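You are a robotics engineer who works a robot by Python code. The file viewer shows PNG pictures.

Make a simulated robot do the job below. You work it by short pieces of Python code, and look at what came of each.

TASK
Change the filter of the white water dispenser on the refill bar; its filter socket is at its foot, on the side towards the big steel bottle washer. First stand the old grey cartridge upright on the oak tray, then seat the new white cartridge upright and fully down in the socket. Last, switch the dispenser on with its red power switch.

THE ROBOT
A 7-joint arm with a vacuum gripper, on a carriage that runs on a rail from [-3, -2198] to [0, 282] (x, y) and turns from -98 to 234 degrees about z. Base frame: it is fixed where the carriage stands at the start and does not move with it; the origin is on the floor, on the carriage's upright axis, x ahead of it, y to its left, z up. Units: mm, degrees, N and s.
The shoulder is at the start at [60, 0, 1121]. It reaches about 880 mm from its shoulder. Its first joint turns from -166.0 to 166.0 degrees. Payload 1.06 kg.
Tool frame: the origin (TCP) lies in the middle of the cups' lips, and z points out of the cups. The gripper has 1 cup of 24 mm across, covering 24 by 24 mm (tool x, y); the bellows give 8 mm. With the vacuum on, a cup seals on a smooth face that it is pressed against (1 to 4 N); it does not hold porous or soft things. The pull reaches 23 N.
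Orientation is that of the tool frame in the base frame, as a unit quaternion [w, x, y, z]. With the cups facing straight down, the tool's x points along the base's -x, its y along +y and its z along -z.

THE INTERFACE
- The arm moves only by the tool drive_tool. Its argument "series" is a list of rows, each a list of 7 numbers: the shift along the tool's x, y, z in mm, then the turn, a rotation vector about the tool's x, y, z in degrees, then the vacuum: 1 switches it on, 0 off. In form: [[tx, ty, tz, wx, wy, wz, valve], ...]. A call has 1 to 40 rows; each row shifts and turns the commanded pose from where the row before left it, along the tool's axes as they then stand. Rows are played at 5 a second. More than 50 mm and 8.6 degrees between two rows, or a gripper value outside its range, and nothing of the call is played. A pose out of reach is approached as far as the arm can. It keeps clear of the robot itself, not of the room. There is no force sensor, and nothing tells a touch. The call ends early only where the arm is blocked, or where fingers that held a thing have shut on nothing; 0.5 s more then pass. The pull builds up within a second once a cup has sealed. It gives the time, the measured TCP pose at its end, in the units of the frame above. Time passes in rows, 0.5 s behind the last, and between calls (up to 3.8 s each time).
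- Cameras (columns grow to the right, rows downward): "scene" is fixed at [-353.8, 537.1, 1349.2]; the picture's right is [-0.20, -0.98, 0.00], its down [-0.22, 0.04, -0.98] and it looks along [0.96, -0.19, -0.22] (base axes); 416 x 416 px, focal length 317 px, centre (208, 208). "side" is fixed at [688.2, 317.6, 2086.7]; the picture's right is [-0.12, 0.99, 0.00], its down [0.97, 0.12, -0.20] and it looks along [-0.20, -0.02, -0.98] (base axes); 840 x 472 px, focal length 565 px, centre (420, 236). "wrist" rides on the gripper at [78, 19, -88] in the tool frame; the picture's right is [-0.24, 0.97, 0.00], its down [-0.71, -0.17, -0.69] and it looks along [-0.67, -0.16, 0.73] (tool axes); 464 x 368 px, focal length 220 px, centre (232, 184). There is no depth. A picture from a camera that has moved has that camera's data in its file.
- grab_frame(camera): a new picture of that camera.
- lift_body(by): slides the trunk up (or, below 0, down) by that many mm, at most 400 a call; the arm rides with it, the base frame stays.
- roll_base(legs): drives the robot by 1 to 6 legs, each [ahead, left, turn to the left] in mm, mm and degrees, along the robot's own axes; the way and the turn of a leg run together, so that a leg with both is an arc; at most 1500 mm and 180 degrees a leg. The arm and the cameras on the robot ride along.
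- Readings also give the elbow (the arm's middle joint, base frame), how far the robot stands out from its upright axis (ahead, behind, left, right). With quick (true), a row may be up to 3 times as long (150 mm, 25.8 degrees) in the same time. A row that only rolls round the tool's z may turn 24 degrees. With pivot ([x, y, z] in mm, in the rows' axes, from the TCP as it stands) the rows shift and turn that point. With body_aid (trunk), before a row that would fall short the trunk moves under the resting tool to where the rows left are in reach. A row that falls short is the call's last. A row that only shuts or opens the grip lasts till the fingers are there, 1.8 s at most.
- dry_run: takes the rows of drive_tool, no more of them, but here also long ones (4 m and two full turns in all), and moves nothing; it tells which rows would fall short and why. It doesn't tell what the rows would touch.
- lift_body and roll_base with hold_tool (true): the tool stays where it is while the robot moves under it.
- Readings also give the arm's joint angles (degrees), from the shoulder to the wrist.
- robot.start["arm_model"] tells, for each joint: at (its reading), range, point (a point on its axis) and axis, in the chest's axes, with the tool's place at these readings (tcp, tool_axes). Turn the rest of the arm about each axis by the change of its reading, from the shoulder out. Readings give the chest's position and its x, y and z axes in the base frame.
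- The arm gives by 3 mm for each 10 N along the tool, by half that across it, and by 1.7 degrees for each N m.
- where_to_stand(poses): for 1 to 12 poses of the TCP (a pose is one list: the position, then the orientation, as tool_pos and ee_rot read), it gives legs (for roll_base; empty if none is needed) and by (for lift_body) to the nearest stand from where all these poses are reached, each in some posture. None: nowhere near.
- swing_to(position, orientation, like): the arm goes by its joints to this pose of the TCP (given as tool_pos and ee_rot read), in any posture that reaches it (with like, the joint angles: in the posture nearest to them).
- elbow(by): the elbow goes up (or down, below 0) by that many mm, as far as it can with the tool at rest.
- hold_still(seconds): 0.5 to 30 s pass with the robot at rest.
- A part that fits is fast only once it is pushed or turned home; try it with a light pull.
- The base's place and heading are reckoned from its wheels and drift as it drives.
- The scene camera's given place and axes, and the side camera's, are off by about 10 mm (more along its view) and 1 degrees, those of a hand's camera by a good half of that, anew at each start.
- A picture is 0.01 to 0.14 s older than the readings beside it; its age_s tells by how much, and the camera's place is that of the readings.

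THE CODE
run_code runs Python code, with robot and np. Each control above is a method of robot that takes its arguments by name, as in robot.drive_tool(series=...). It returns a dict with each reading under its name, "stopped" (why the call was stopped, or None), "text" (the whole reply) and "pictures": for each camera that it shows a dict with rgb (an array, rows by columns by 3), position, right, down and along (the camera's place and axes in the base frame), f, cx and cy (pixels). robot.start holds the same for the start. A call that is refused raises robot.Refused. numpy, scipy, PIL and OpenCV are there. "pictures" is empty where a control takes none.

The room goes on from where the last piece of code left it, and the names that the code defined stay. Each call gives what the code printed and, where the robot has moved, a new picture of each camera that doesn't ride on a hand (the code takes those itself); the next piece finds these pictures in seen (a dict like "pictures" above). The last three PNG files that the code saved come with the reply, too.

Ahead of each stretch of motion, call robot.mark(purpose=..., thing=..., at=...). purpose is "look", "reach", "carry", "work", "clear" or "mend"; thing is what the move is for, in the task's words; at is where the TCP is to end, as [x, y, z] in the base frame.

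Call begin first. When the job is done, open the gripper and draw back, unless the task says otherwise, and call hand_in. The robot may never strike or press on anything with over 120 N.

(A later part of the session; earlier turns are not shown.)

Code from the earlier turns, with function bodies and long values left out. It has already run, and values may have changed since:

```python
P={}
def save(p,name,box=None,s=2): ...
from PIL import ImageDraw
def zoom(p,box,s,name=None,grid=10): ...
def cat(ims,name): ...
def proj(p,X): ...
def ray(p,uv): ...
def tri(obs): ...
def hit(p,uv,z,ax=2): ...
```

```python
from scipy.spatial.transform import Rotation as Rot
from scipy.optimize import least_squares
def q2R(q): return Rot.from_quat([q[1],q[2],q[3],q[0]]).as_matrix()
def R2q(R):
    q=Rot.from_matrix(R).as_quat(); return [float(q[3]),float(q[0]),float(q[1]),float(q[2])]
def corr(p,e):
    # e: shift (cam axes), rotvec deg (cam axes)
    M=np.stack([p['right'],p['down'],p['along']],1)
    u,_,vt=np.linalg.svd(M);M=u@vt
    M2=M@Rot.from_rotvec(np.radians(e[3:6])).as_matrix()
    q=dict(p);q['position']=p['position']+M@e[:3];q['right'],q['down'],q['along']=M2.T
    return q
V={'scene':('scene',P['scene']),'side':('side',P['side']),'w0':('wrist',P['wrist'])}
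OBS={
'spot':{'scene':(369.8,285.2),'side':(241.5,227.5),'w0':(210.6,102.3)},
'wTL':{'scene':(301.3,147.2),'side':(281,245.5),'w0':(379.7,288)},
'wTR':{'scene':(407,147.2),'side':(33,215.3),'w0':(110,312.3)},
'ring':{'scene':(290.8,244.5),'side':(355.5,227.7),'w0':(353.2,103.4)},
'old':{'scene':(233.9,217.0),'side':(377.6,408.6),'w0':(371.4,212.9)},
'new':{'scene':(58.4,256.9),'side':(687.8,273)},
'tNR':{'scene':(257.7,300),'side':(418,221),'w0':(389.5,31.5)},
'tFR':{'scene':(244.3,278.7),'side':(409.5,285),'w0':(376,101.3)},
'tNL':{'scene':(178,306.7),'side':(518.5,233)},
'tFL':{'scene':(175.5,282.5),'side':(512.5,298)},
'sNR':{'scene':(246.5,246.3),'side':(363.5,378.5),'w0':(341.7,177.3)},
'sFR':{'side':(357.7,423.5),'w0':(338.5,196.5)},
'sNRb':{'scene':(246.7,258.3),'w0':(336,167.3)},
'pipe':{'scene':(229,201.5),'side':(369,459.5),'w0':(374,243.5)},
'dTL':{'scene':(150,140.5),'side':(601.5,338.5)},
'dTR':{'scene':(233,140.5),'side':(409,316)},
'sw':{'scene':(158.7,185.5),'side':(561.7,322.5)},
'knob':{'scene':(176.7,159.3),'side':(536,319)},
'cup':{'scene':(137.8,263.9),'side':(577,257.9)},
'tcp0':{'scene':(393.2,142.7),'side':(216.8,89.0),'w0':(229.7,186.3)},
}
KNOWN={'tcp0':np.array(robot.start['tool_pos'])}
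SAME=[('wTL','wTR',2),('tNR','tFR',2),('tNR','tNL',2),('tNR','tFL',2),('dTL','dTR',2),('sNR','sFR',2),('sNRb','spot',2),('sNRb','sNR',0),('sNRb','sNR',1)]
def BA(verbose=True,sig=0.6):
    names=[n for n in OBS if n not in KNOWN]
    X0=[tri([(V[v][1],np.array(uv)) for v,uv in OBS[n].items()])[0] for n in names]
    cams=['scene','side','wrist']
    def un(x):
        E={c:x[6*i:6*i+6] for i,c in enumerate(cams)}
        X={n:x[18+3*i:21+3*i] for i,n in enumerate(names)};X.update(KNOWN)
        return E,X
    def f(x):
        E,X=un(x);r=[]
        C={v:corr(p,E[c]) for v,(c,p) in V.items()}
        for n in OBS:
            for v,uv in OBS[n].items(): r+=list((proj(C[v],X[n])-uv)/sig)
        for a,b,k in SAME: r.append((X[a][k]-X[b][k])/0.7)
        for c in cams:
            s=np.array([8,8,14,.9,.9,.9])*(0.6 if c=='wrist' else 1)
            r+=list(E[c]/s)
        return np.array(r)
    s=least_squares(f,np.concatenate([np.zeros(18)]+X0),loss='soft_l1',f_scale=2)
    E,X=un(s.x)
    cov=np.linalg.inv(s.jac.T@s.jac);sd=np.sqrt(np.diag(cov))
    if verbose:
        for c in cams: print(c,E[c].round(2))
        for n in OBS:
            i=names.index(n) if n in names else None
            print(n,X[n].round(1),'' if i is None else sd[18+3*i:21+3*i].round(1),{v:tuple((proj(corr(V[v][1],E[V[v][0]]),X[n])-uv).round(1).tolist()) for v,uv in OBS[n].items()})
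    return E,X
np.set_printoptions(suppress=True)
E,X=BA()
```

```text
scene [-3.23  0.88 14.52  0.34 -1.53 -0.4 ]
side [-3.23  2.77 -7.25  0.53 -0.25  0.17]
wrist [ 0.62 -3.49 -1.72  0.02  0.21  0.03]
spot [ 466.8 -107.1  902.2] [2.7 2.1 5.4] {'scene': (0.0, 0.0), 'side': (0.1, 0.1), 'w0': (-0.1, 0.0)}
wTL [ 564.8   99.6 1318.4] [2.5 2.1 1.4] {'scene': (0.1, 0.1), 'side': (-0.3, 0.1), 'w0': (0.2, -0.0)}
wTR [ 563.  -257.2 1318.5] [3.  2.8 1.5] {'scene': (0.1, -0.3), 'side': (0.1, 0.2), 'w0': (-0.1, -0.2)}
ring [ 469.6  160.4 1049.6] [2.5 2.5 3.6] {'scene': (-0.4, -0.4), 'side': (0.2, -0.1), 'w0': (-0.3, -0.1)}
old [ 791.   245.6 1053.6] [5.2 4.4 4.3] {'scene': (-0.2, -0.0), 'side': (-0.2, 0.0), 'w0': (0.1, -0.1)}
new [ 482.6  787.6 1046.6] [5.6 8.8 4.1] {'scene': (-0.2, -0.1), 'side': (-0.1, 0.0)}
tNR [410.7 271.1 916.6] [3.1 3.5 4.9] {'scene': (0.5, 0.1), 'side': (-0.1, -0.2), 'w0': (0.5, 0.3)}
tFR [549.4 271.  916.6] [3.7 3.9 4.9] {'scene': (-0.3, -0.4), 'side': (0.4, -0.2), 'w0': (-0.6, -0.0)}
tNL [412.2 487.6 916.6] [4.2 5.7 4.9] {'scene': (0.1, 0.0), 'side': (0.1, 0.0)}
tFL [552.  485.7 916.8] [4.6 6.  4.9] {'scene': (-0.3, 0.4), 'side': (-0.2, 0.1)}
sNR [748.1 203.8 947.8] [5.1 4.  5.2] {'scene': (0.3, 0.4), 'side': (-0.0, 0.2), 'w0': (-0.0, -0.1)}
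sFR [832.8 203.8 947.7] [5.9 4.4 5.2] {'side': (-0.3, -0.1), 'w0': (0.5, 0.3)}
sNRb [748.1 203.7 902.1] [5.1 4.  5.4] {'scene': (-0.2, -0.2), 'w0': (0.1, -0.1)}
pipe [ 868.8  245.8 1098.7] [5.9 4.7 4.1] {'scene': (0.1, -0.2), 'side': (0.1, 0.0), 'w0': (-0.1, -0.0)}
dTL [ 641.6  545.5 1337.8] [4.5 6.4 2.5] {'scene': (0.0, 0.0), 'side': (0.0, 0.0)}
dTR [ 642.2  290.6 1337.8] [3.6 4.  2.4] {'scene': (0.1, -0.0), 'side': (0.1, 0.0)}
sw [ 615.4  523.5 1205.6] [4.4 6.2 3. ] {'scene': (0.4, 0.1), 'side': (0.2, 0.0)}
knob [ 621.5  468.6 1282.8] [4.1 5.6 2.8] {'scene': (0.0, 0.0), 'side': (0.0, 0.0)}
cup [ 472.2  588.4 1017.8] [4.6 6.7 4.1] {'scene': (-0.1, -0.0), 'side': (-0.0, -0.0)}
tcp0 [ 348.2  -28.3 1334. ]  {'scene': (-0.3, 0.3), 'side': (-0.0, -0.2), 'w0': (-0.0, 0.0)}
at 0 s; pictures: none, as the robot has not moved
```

```python
C={v:corr(p,E[c]) for v,(c,p) in V.items()}
def bright(p,g=0.55):
    q=dict(p);q['rgb']=(255*(np.asarray(p['rgb'])/255.)**g).astype(np.uint8);return q
def overlay(p,box,s,lines,name=None,grid=10):
    im=zoom(p,box,s,grid=grid);d=ImageDraw.Draw(im)
    for L in lines:
        uv=(proj(p,np.atleast_2d(L))-np.array(box[:2]))*s
        if len(uv)==1: d.ellipse([uv[0,0]-3,uv[0,1]-3,uv[0,0]+3,uv[0,1]+3],outline=(0,255,0))
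        else: d.line([tuple(a) for a in uv],fill=(0,255,0))
    if name: im.save(name)
    return im
def circ(c,ax,r,n=48):
    ax=np.asarray(ax,float);ax/=np.linalg.norm(ax)
    a=np.cross(ax,[1,0,0] if abs(ax[0])<.9 else [0,1,0]);a/=np.linalg.norm(a);b=np.cross(ax,a)
    t=np.linspace(0,2*np.pi,n)[:,None]
    return np.asarray(c)+r*(np.cos(t)*a+np.sin(t)*b)
T=np.array(robot.start['tool_pos'])
W=T+[0,0,198];a6=np.array([0.0943,0.9955,0])
L=[T+[0,0,h] for h in (0,50,100,128,198)]+[W+a6*k for k in(-50,-40,40,50)]
overlay(bright(C['side']),(90,0,250,110),9,L,'a.png')
overlay(bright(C['scene']),(360,20,416,150),9,L,'b.png')
save(bright(P['wrist']),'c.png',box=(130,160,330,368),s=5)
```

```text
at 0 s; pictures: a.png, b.png, c.png
```

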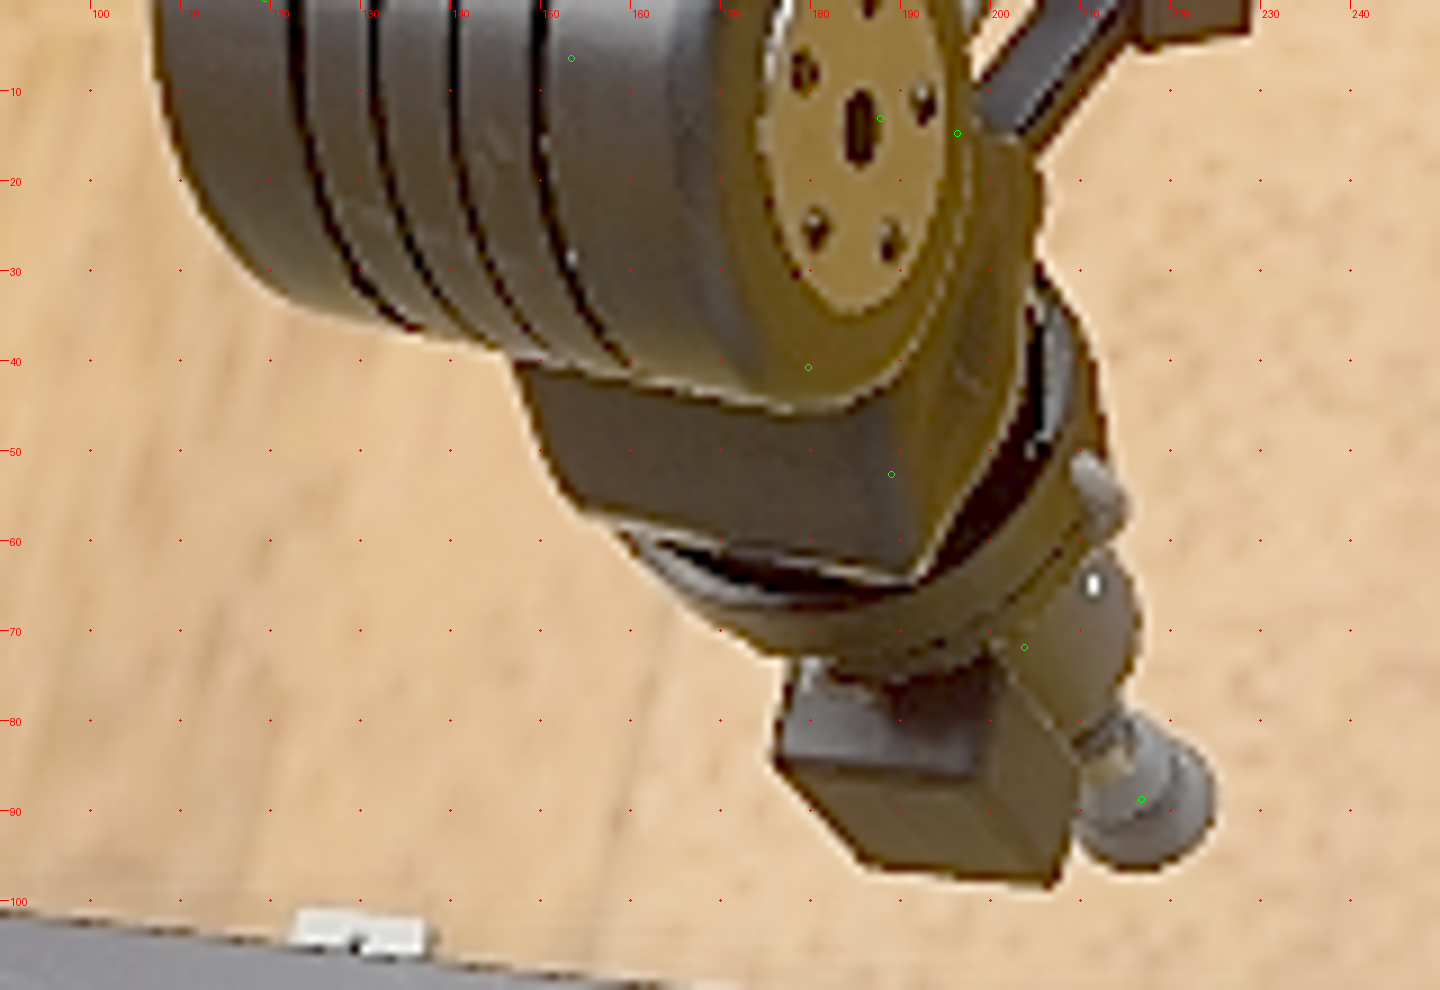

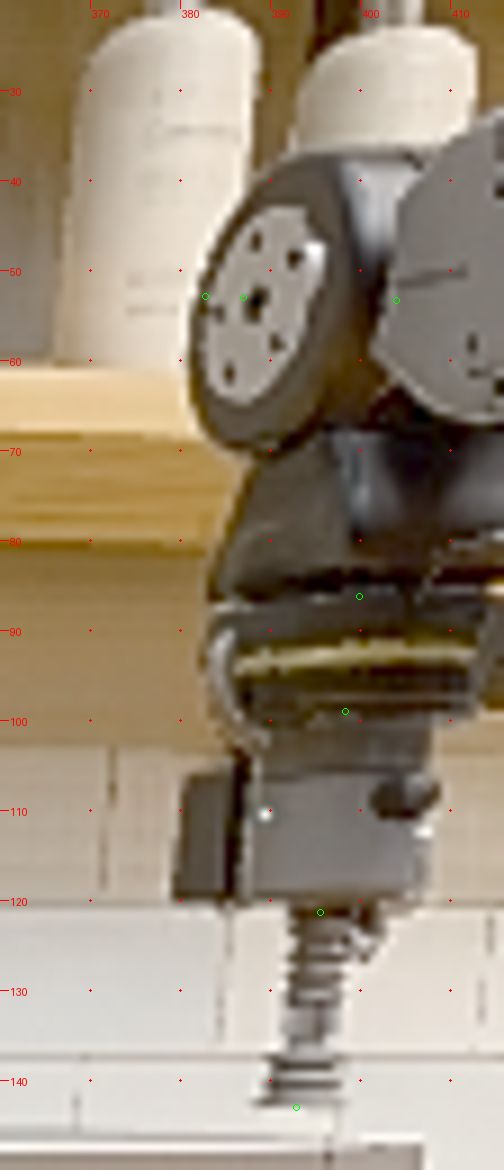

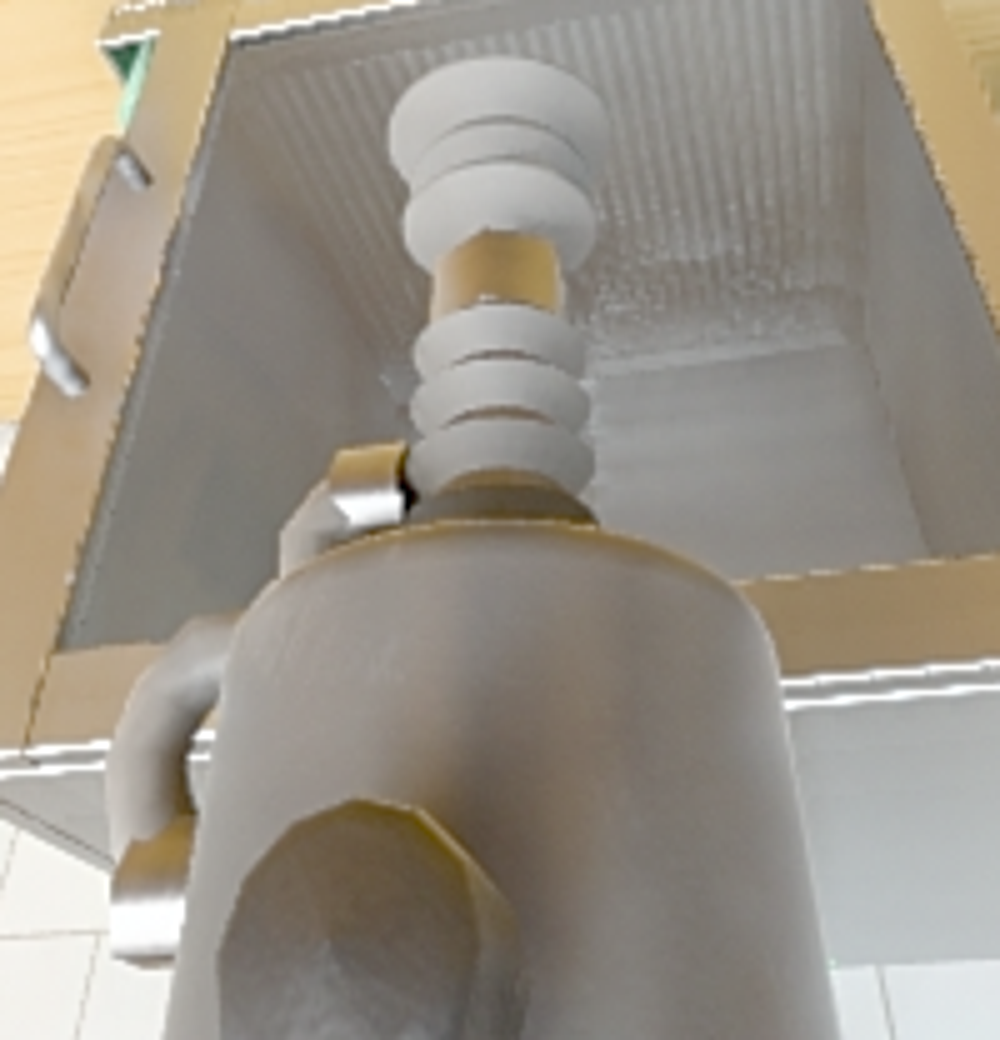

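```python
AM=robot.start['arm_model']
q0=np.array(AM['at']);RNG=np.array(AM['range']);PT=np.array(AM['point']);AX=np.array(AM['axis']);AX/=np.linalg.norm(AX,axis=1)[:,None]
def fk(q,chest=np.array([0.4,-1,1120.9])):
    R=np.eye(3);t=np.zeros(3);pts=[];axs=[]
    for i in range(7):
        pts.append(R@PT[i]+t+chest);axs.append(R@AX[i])
        Ri=Rot.from_rotvec(AX[i]*np.radians(q[i]-q0[i])).as_matrix()
        t=t+R@(PT[i]-Ri@PT[i]);R=R@Ri
    return R@np.array(AM['tcp'])+t+chest,R@np.array(AM['tool_axes']).T,np.array(pts),np.array(axs)
def ori(yaw,pitch=0,roll=0):
    # tool z along yaw/pitch(up +); roll 0: tool x up
    R0=np.array([[0,0,1],[0,-1,0],[1,0,0.]]).T
    return Rot.from_euler('ZY',[yaw,-pitch],degrees=True).as_matrix()@R0@Rot.from_euler('z',roll,degrees=True).as_matrix()
def ik(p,R,qs,chest,w=0.02):
    def f(q):
        t,Rq,_,_=fk(q,chest)
        return np.concatenate([t-p,200*Rot.from_matrix(Rq.T@R).as_rotvec(),w*(q-qs)])
    s=least_squares(f,np.clip(qs,RNG[:,0]+1,RNG[:,1]-1),bounds=(RNG[:,0],RNG[:,1]))
    return s.x,np.linalg.norm(s.fun[:6])
print(ori(0))
print(robot.where_to_stand(poses=[[791,246,1053,0,0,1,0]])['text'])
for roll in (-14,0,30,-45):
    ps=[[761,246,1000]+R2q(ori(0,0,roll)),[460,358,1000]+R2q(ori(45,0,roll)),[456,775,995]+R2q(ori(25,0,roll)),[625,523,1190]+R2q(ori(10,0,roll))]
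    print(roll,robot.where_to_stand(poses=ps)['text'])
print(robot.dry_run(series=[[-100,100,100,0,0,0,0]]))
for cy in (120,200,280):
  for roll in (-45,30):
    ch=np.array([0.4,cy,1121])
    print('cy',cy,'roll',roll)
    for nm,p,yaw in (('old',[761,246,1000],0),('tray',[460,358,1000],45),('new',[456,775,995],25),('sw',[625,523,1190],10)):
        best=None
        for s7 in(140,-140):
            q,e=ik(np.array(p),ori(yaw,0,roll),np.array([-20,50,0,100,0,-60,s7]),ch)
            if best is None or e+abs(q[2])*.01<best[1]+abs(best[0][2])*.01: best=(q,e)
        print('  ',nm,best[0].round(0),round(best[1],1),fk(best[0],ch)[2][3].round(0))
```

```text
[[ 0.  0.  1.]
 [ 0. -1.  0.]
 [ 1.  0.  0.]]
legs: None
by: None
-14 legs: [[0.3, 223.6, 0.0]]
by: 0.0
0 legs: [[0.3, 223.6, 0.0]]
by: 0.0
30 legs: [[0.3, 223.6, 0.0]]
by: 0.0
-45 legs: [[0.3, 223.6, 0.0]]
by: 0.0
{'stopped': None, 'text': 'every row is in reach', 'every row is in reach': '', 'pictures': {}}
cy 120 roll -45
   old [-17.  57.  -4.  90.  18. -57. 129.] 0.0 [ 346.  206. 1271.]
   tray [-21.  41.  -0. 140. -24. -91. 135.] 0.0 [ 288.  208. 1348.]
   new [-58.  73.  21.  61.  42. -65.  89.] 0.0 [ 221.  405. 1187.]
   sw [-38.  36.  10.  92.  47. -52.  94.] 0.0 [ 233.  262. 1369.]
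cy 120 roll 30
   old [ -18.   57.   -6.   90.   18.  -57. -155.] 0.0 [ 344.  210. 1270.]
   tray [ -22.   41.   -2.  140.  -24.  -91. -149.] 0.0 [ 287.  212. 1348.]
   new [-52.  76.  35.  61.  32. -69. 158.] 0.0 [ 248.  391. 1172.]
   sw [-25.  38.  27.  92.  43. -58. 163.] 0.0 [ 263.  234. 1361.]
cy 200 roll -45
   old [-11.  56.  -7.  94.   8. -59. 137.] 0.0 [ 350.  250. 1278.]
   tray [-12.  41.  -8. 143. -39. -96. 137.] 0.0 [ 300.  247. 1348.]
   new [-54.  61.  18.  85.  38. -71. 101.] 0.0 [ 233.  455. 1249.]
   sw [-35.  28.   4. 105.  38. -50. 106.] 0.0 [ 213.  308. 1397.]
cy 200 roll 30
   old [ -12.   56.   -9.   94.    8.  -58. -147.] 0.0 [ 350.  255. 1277.]
   tray [ -14.   41.   -9.  143.  -38.  -96. -147.] 0.0 [ 300.  252. 1347.]
   new [ -71.   60.   -7.   85.   51.  -61. -172.] 0.0 [ 162.  488. 1255.]
   sw [ -49.   28.  -13.  105.   39.  -46. -172.] 0.0 [ 191.  337. 1395.]
cy 280 roll -45
   old [ -3.  56. -10.  94.  -2. -60. 144.] 0.0 [ 355.  292. 1277.]
   tray [  -3.   42.  -16.  142.  -53. -100.  139.] 0.0 [ 309.  285. 1343.]
   new [-49.  54.  16. 103.  34. -76. 111.] 0.0 [ 240.  505. 1289.]
   sw [-29.  22.   0. 114.  26. -49. 117.] 0.0 [ 197.  357. 1415.]
cy 280 roll 30
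   old [  -5.   56.  -11.   94.   -2.  -60. -140.] 0.0 [ 355.  297. 1276.]
   tray [  -4.   42.  -17.  142.  -53. -101. -145.] 0.0 [ 310.  289. 1342.]
   new [ -52.   53.   12.  103.   35.  -75. -172.] 0.0 [ 229.  512. 1291.]
   sw [ -30.   22.   -1.  114.   26.  -49. -167.] 0.0 [ 197.  358. 1415.]
at 0 s; pictures: scene, side
```

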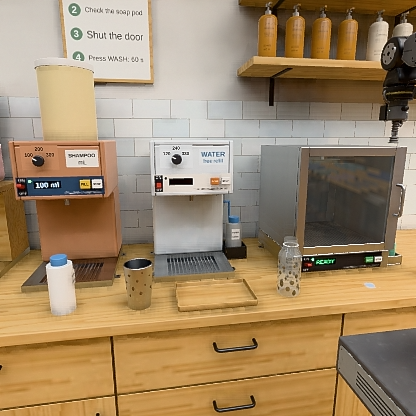

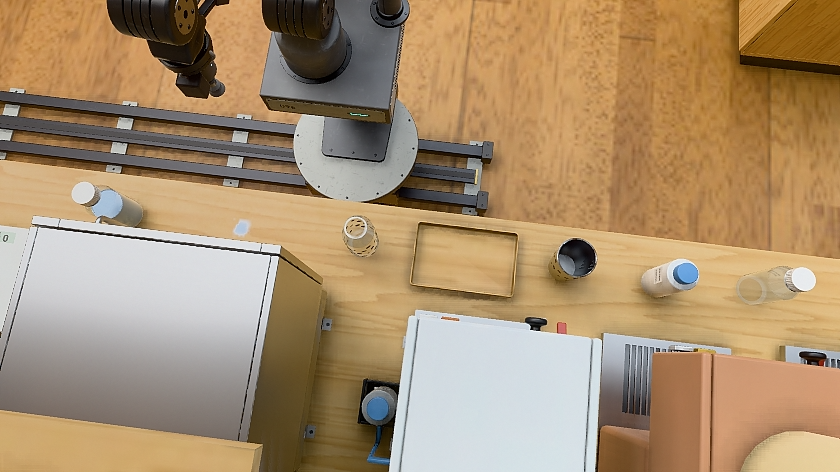

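```python
ROLL=-28
ch=np.array([0.4,160,1121])
pre=np.array([620,246,1110.])
qpre,e=ik(pre,ori(0,0,ROLL),np.array([-15,35,0,120,10,-60,145]),ch);print(qpre.round(1),e)
for s in np.linspace(0,1,11):
    t,R,pts,_=fk(q0+(qpre-q0)*s,ch);print(t.round(0),(t+R@[78,19,-88]).round(0),pts[5].round(0))
robot.mark(purpose='reach',thing='old grey cartridge',at=[761,246,1000])
r=robot.roll_base(legs=[[0,160,0]]);print(r['text'])
def grab(c): return robot.grab_frame(camera=c)['pictures'][c]
w1=grab('wrist');r1=r;s1=grab('scene');d1=grab('side')
save(w1,'a.png',s=3)
```

```text
[-14.1  26.2  -0.8 126.5  15.  -63.4 145.6] 0.0013184581259677599
[ 349.  131. 1334.] [ 271.  150. 1422.] [ 349.  131. 1532.]
[ 412.  142. 1297.] [ 327.  177. 1373.] [ 381.  139. 1493.]
[ 469.  157. 1263.] [ 384.  206. 1330.] [ 407.  149. 1451.]
[ 519.  173. 1232.] [ 437.  234. 1293.] [ 428.  161. 1408.]
[ 561.  189. 1204.] [ 485.  258. 1265.] [ 444.  174. 1363.]
[ 594.  204. 1180.] [ 524.  277. 1244.] [ 453.  187. 1319.]
[ 618.  217. 1159.] [ 553.  288. 1230.] [ 457.  201. 1274.]
[ 632.  228. 1141.] [ 568.  291. 1219.] [ 456.  214. 1230.]
[ 638.  236. 1127.] [ 569.  287. 1210.] [ 449.  226. 1188.]
[ 633.  242. 1117.] [ 556.  278. 1200.] [ 438.  237. 1148.]
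[ 620.  246. 1110.] [ 532.  266. 1188.] [ 422.  246. 1110.]
time: 1.8
tool_pos: [347.7, 135.2, 1334.9]
ee_rot: [0.0, -0.001, 1.0, 0.0]
joint angles: [4.6, -15.1, -0.8, 97.7, -0.2, 97.4, -5.4]
elbow: [9.1, 161.7, 1451.8]
trunk travel left (down, up): [-528.0, 62.0]
robot x, y, heading: [0.6, 163.5, 0.2]
stands out: [390.0, 223.0, 330.0, 2571.0]
chest position: [-0.3, 163.1, 1121.6]
chest axes: [[1.0, 0.0034, 0.0], [-0.0034, 1.0, 0.0002], [0.0, -0.0002, 1.0]]
at 2 s; pictures: scene, side, a.png
```

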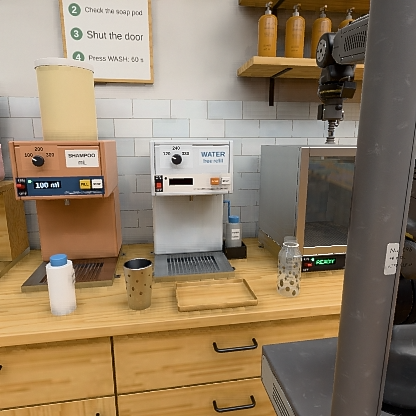

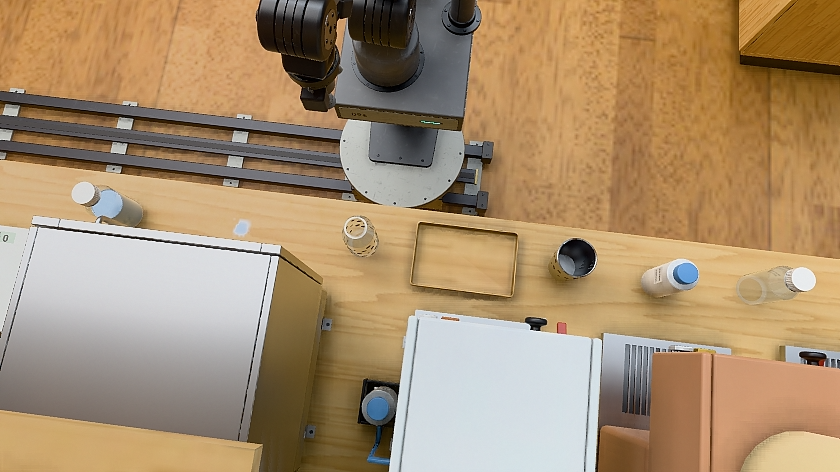

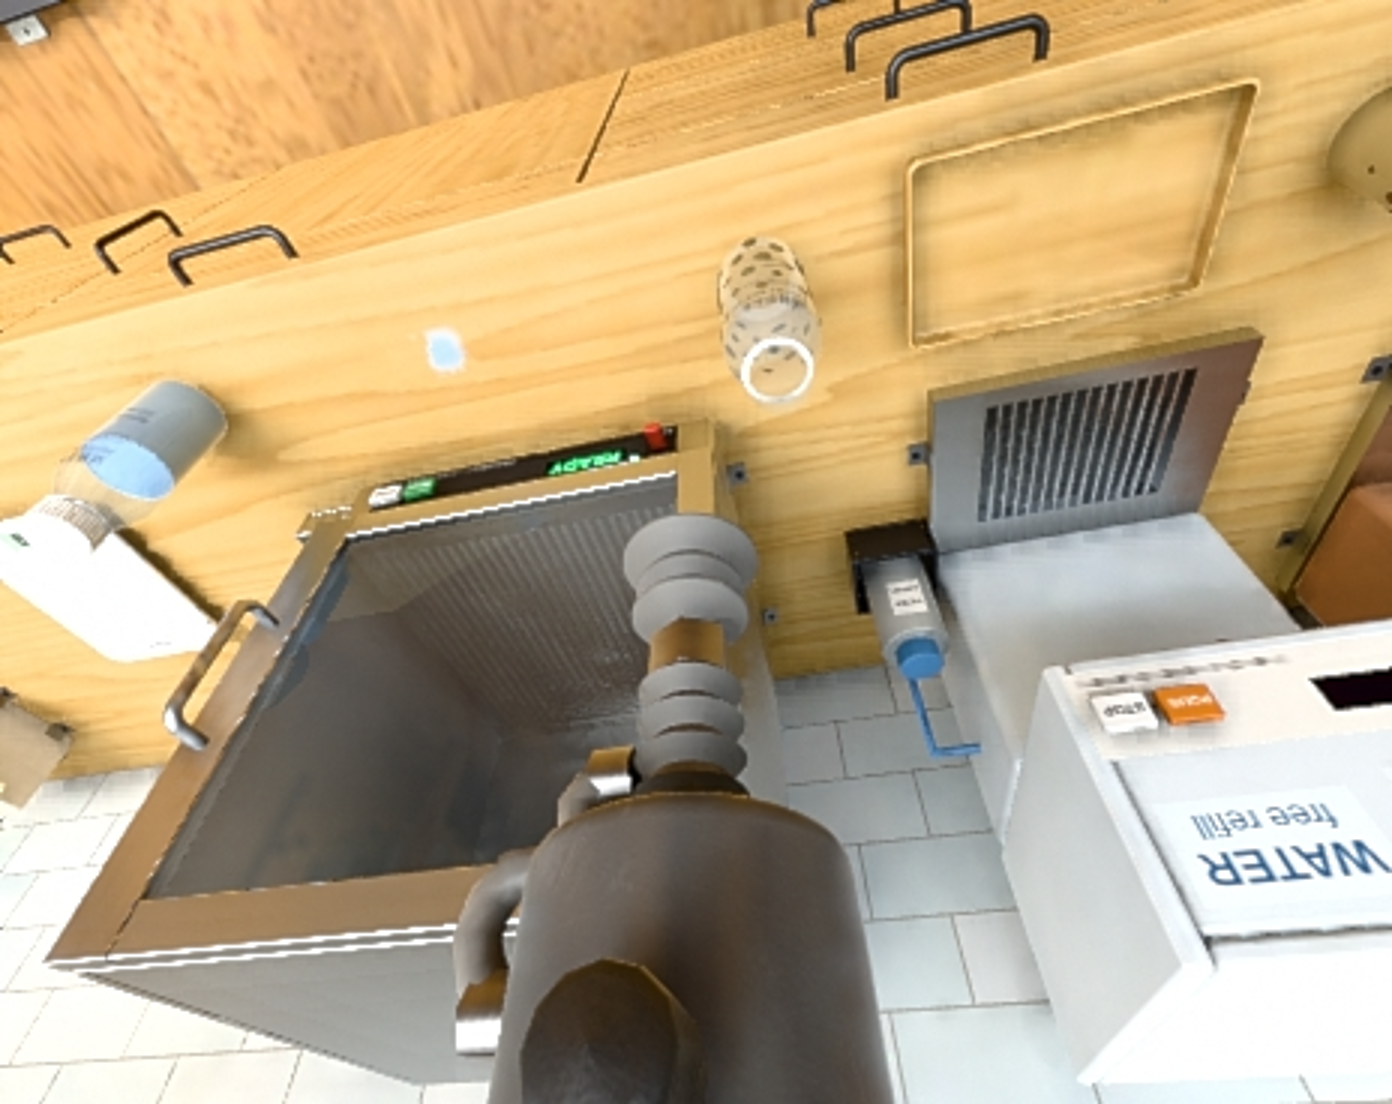

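```python
ch=np.array([0,163,1121.3])
pre=np.array([630,246,1085.])
qpre,e=ik(pre,ori(0,0,ROLL),np.array([-15,35,0,120,10,-60,145]),ch);print(qpre.round(1),e)
r=robot.swing_to(position=pre.tolist(),orientation=R2q(ori(0,0,ROLL)),like=qpre.tolist());print(r['text'])
w2=grab('wrist');r2=r;s2=grab('scene');d2=grab('side')
save(w2,'a.png',s=3)
```

```text
[-13.4  31.1  -1.  124.3  13.8 -66.  146.8] 0.0011331361732344752
time: 5.4
tool_pos: [630.9, 246.8, 1084.7]
ee_rot: [0.17, 0.687, 0.173, 0.686]
joint angles: [-12.8, 31.1, -0.5, 124.4, 13.5, -65.8, 146.7]
elbow: [258.7, 208.5, 1387.1]
trunk travel left (down, up): [-528.0, 62.0]
robot x, y, heading: [2.8, 165.0, 0.3]
stands out: [630.0, 223.0, 330.0, 2571.0]
chest position: [-0.3, 163.1, 1122.5]
chest axes: [[1.0, 0.0034, 0.0001], [-0.0034, 1.0, 0.0], [-0.0001, 0.0, 1.0]]
at 5 s; pictures: scene, side, a.png
```

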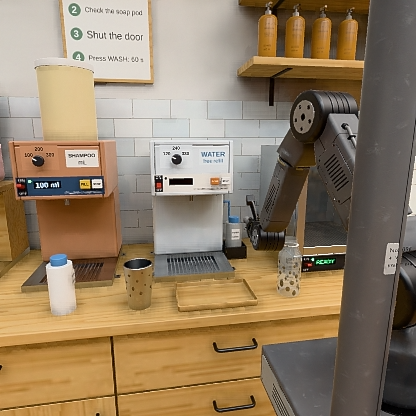

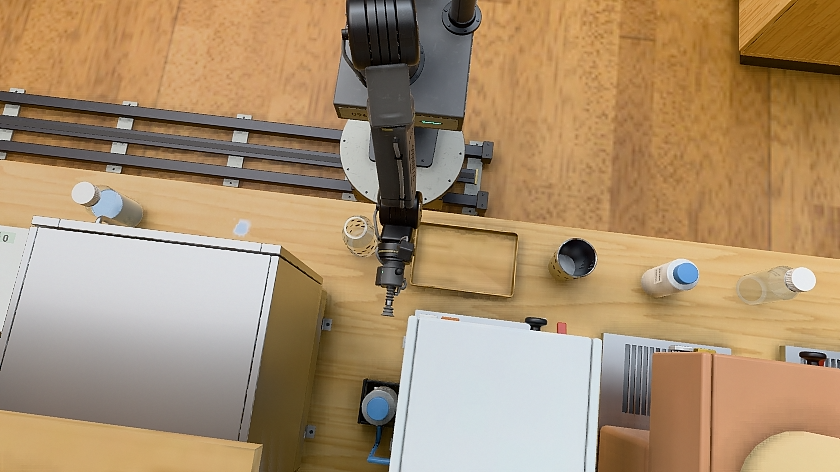

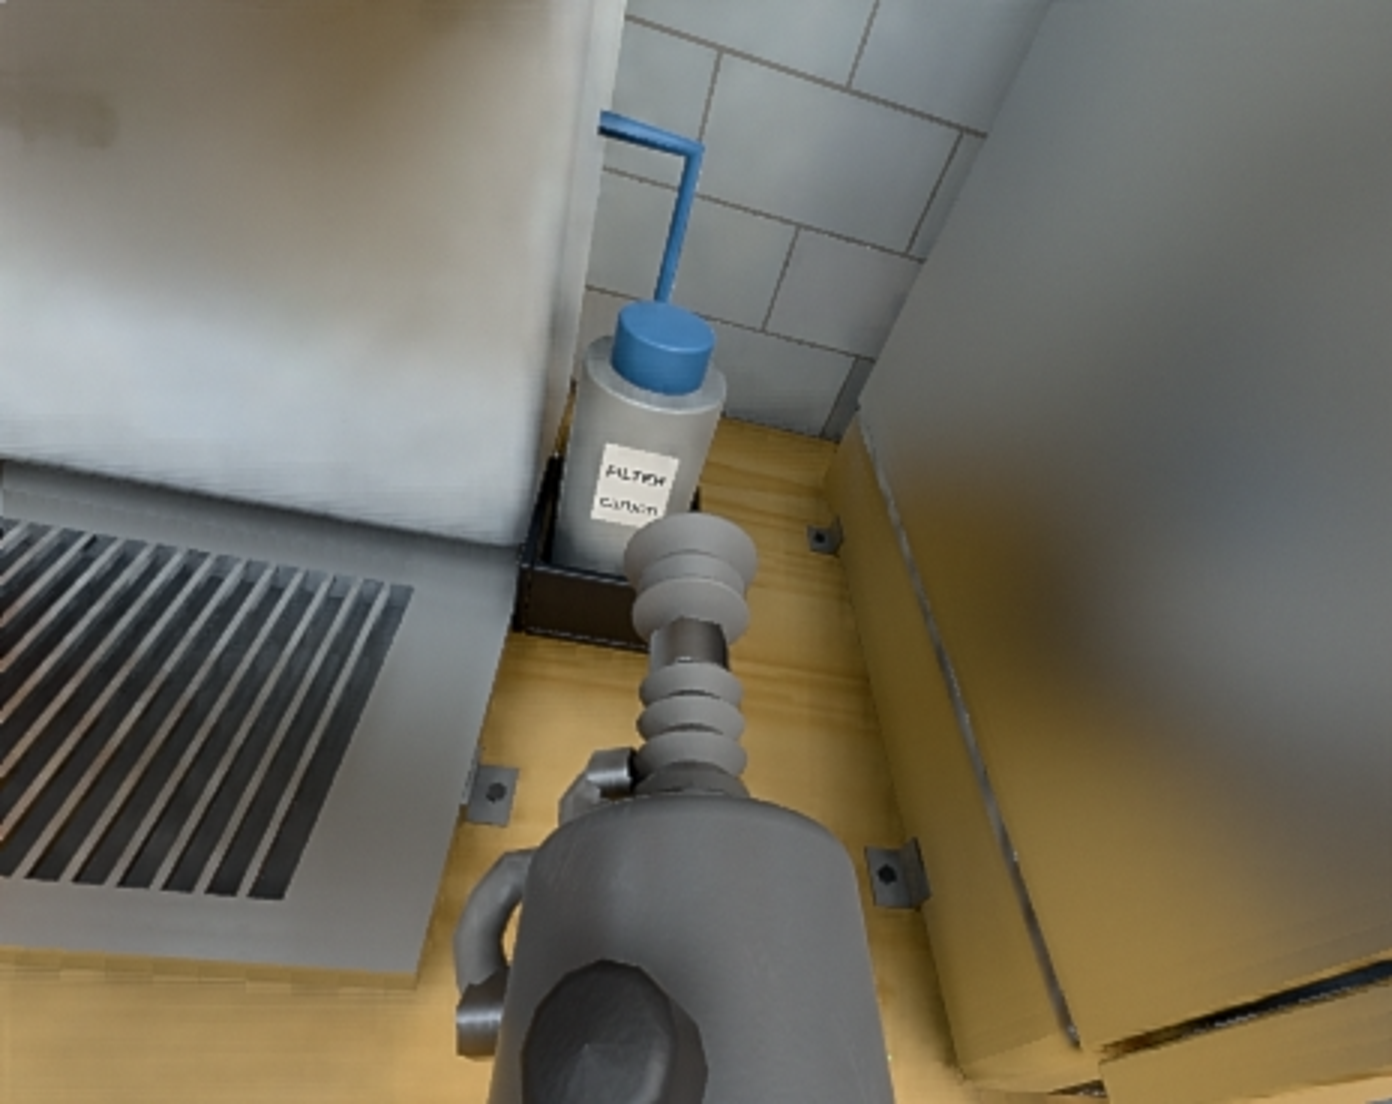

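```python
V['w1']=('wrist',w1);V['w2']=('wrist',w2)
def cw(p): return corr(p,E['wrist'])
def cs(p): return corr(p,E['scene'])
def cd(p): return corr(p,E['side'])
L=[X[n] for n in X]
overlay(bright(cw(w2),.7),(145,30,315,310),5,L,'a.png')
overlay(cw(w1),(230,15,430,265),6,L,'b.png')
T=np.array(r2['tool_pos']);R=q2R(r2['ee_rot'])
cat([overlay(cd(d2),(300,280,420,445),7,[circ(T,R[:,2],12),T]),overlay(cs(s1),(310,110,350,155),10,[np.array(r1['tool_pos'])])],'c.png')
```

```text
at 5 s; pictures: a.png, b.png, c.png
```

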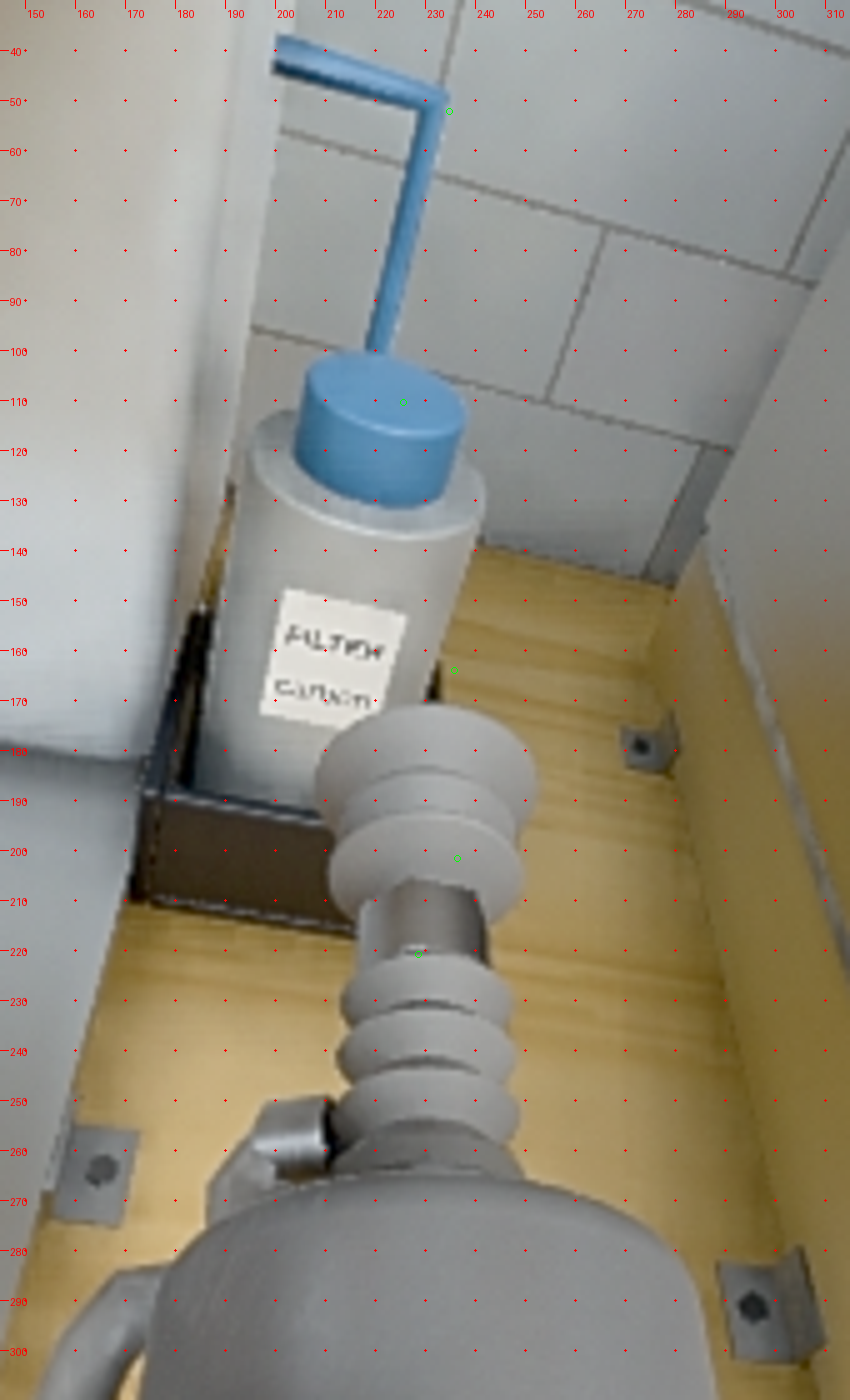

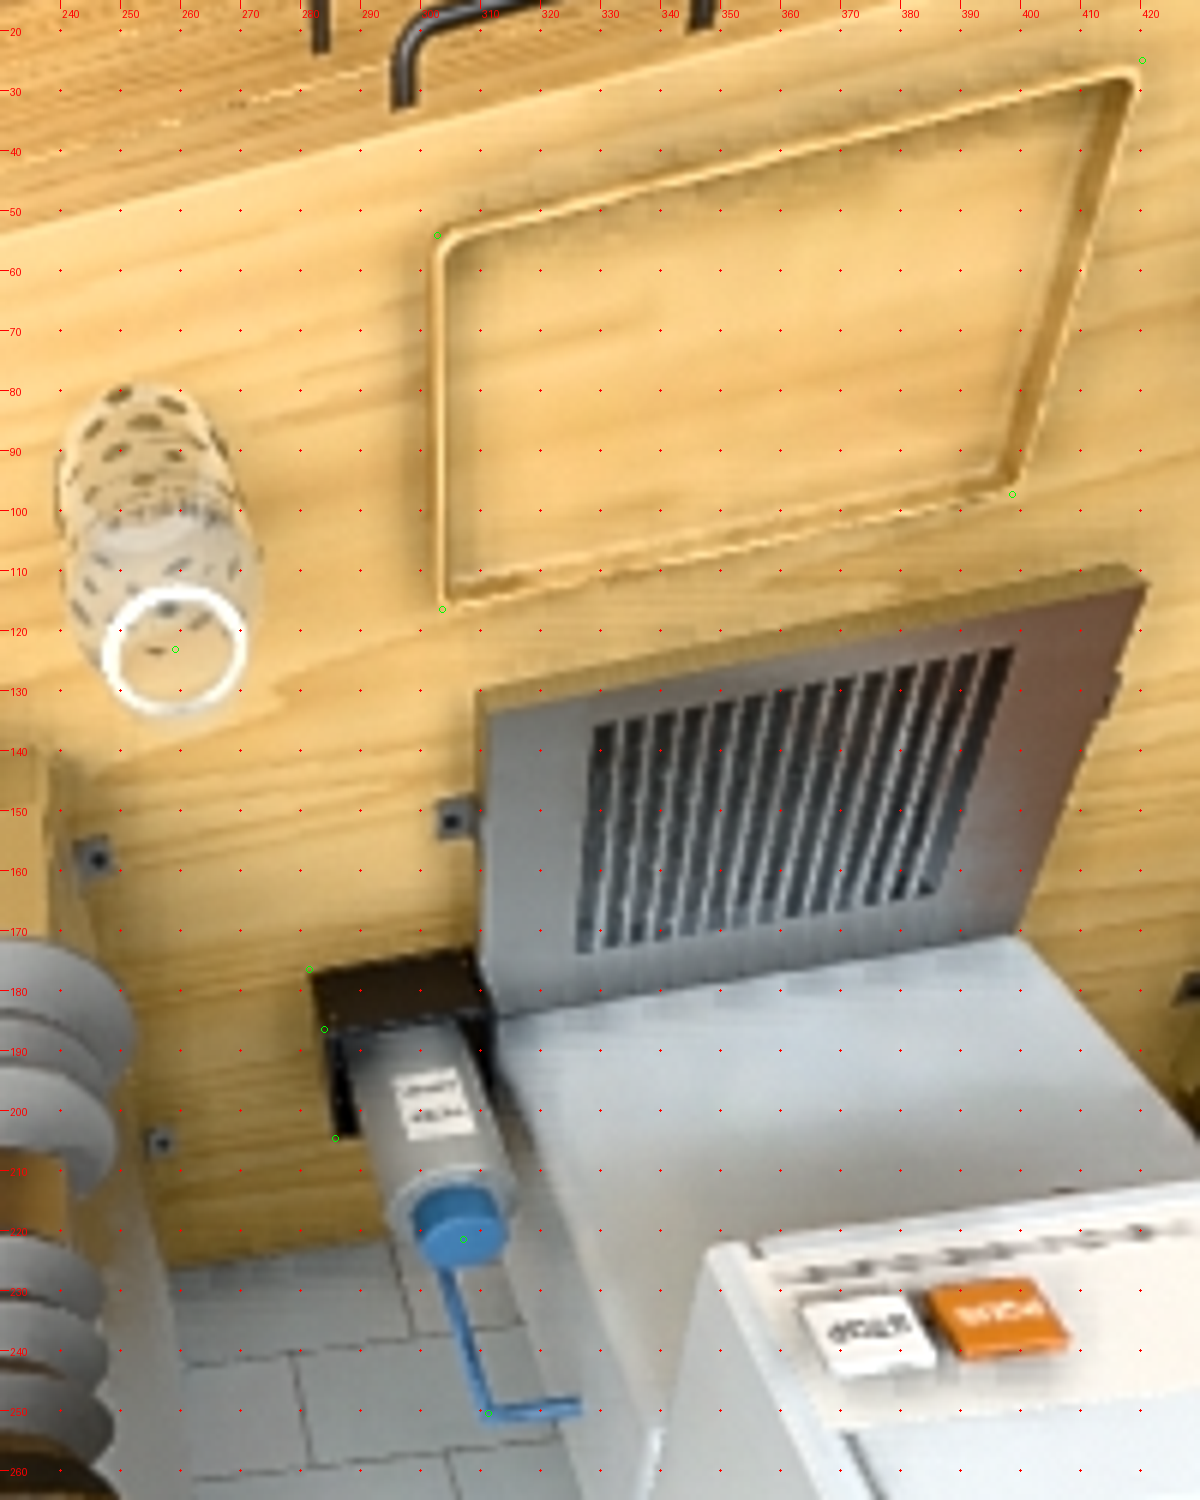

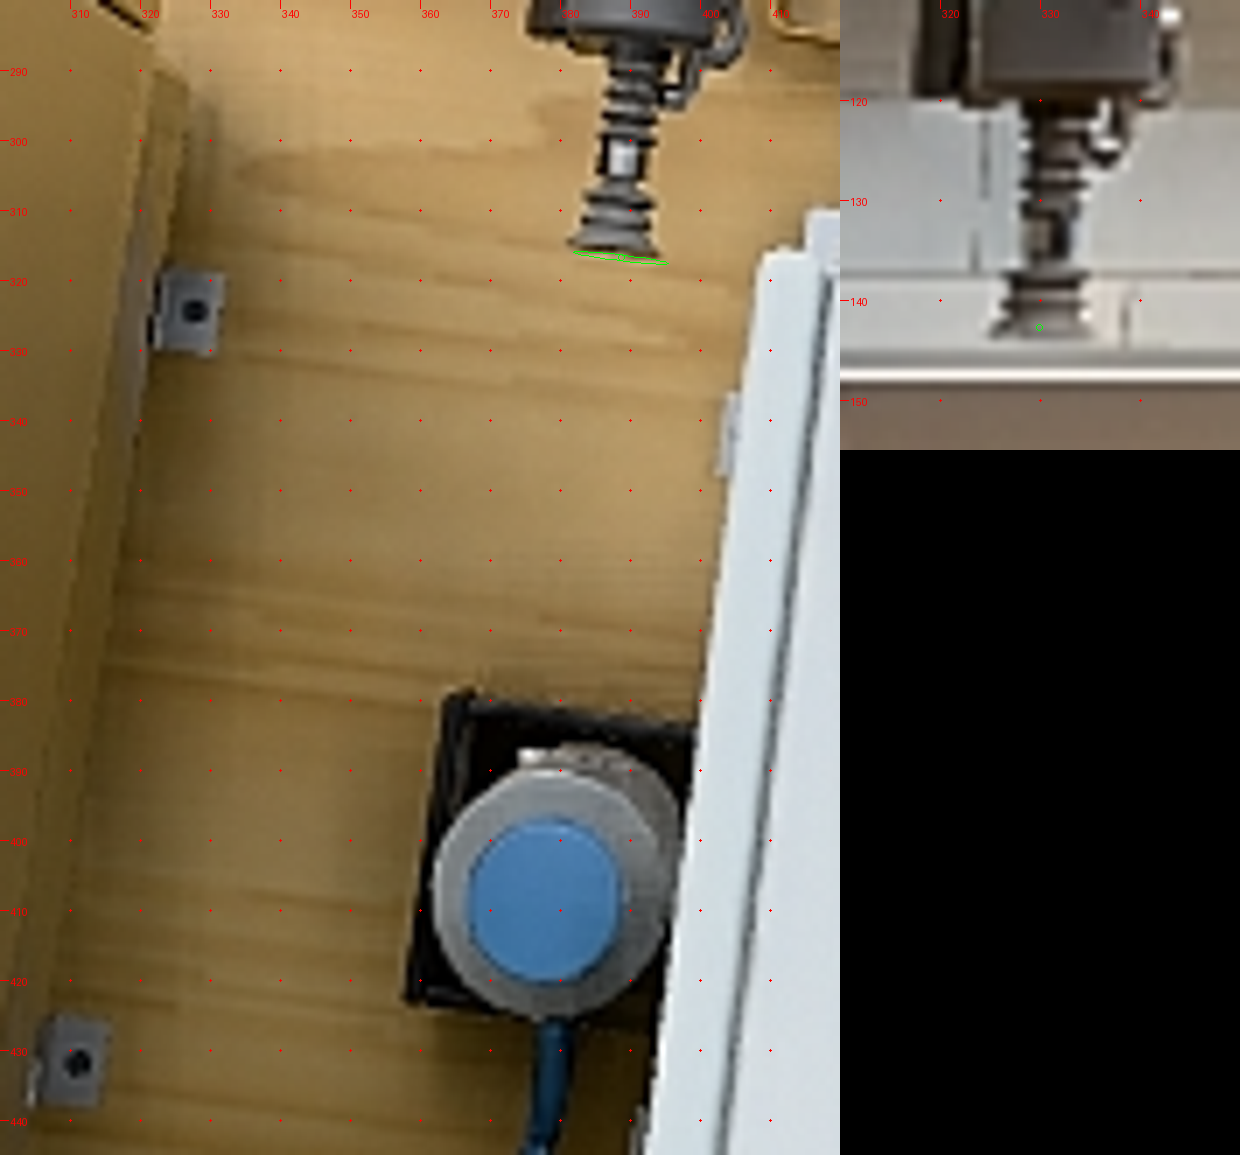

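```python
def add(n,**k): OBS.setdefault(n,{}).update(k)
add('old',w1=(307.2,221.5),w2=(222.1,108.6))
add('pipe',w1=(311.2,250.3),w2=(232,50.3))
add('ring',w1=(259.1,123.3))
add('b1',w1=(246.3,158.1),w2=(295.6,291.3),side=(327.9,324.3))
add('b2',w1=(257,205.2),w2=(273.3,179.3),side=(311.2,431.7))
add('b3',w1=(305.3,151.7),w2=(165.3,264),w0=(366.8,140))
add('sNR',w1=(284,186.3));add('sFR',w1=(286,204.6),w2=(232.8,162));add('sNRb',w1=(281.5,176.8))
add('sNL',w1=(312.5,182.5),w2=(173.7,188),w0=(371.7,172))
add('sNLb',w2=(170.6,209.8),w1=(308.8,172.8))
add('sFL',w2=(183,152))
add('tNR',w1=(302.8,54));add('tFR',w1=(303.5,116.7))
add('spot',w1=(148.3,117))
add('tcp1',scene=(330.2,143.7));KNOWN['tcp1']=np.array(r1['tool_pos'])
add('tcp2',side=(387.7,316.2));KNOWN['tcp2']=np.array(r2['tool_pos'])
OBS['tcp0'].pop('w0')
SAME+=[('sNL','sNR',2),('sFL','sNR',2),('sNLb','sNRb',2),('b1','b2',2),('b1','b3',2),('sNL','sNLb',0),('sNL','sNLb',1)]
# wrist camera nominal in tool frame
def intool(p,r):
    R=q2R(r['ee_rot']);q=dict(p);q['position']=R.T@(p['position']-r['tool_pos'])
    for k in('right','down','along'): q[k]=R.T@p[k]
    return q
for p,r_ in((P['wrist'],robot.start),(w1,r1),(w2,r2)):
    q=intool(p,r_);print(q['position'].round(2),q['along'].round(4),q['right'].round(4))
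g=robot.grab_frame(camera='wrist');print(g['text'], g['pictures']['wrist']['position'], w2['position'])
WT=intool(w2,r2)
overlay(cw(WT),(200,160,260,225),14,[circ([0,0,0],[0,0,1],12),np.zeros(3)],'a.png')
```

```text
[ 78.58  19.2  -89.04] [-0.6669 -0.1609  0.7276] [-0.2356  0.9718 -0.001 ]
[ 77.66  18.96 -89.  ] [-0.6662 -0.1606  0.7282] [-0.234   0.9722  0.0005]
[ 78.79  18.83 -90.01] [-0.6663 -0.161   0.7281] [-0.235   0.972  -0.0002]
taken [ 541.   266.9 1163.3] [ 541.   266.9 1163.3]
at 5 s; pictures: a.png
```

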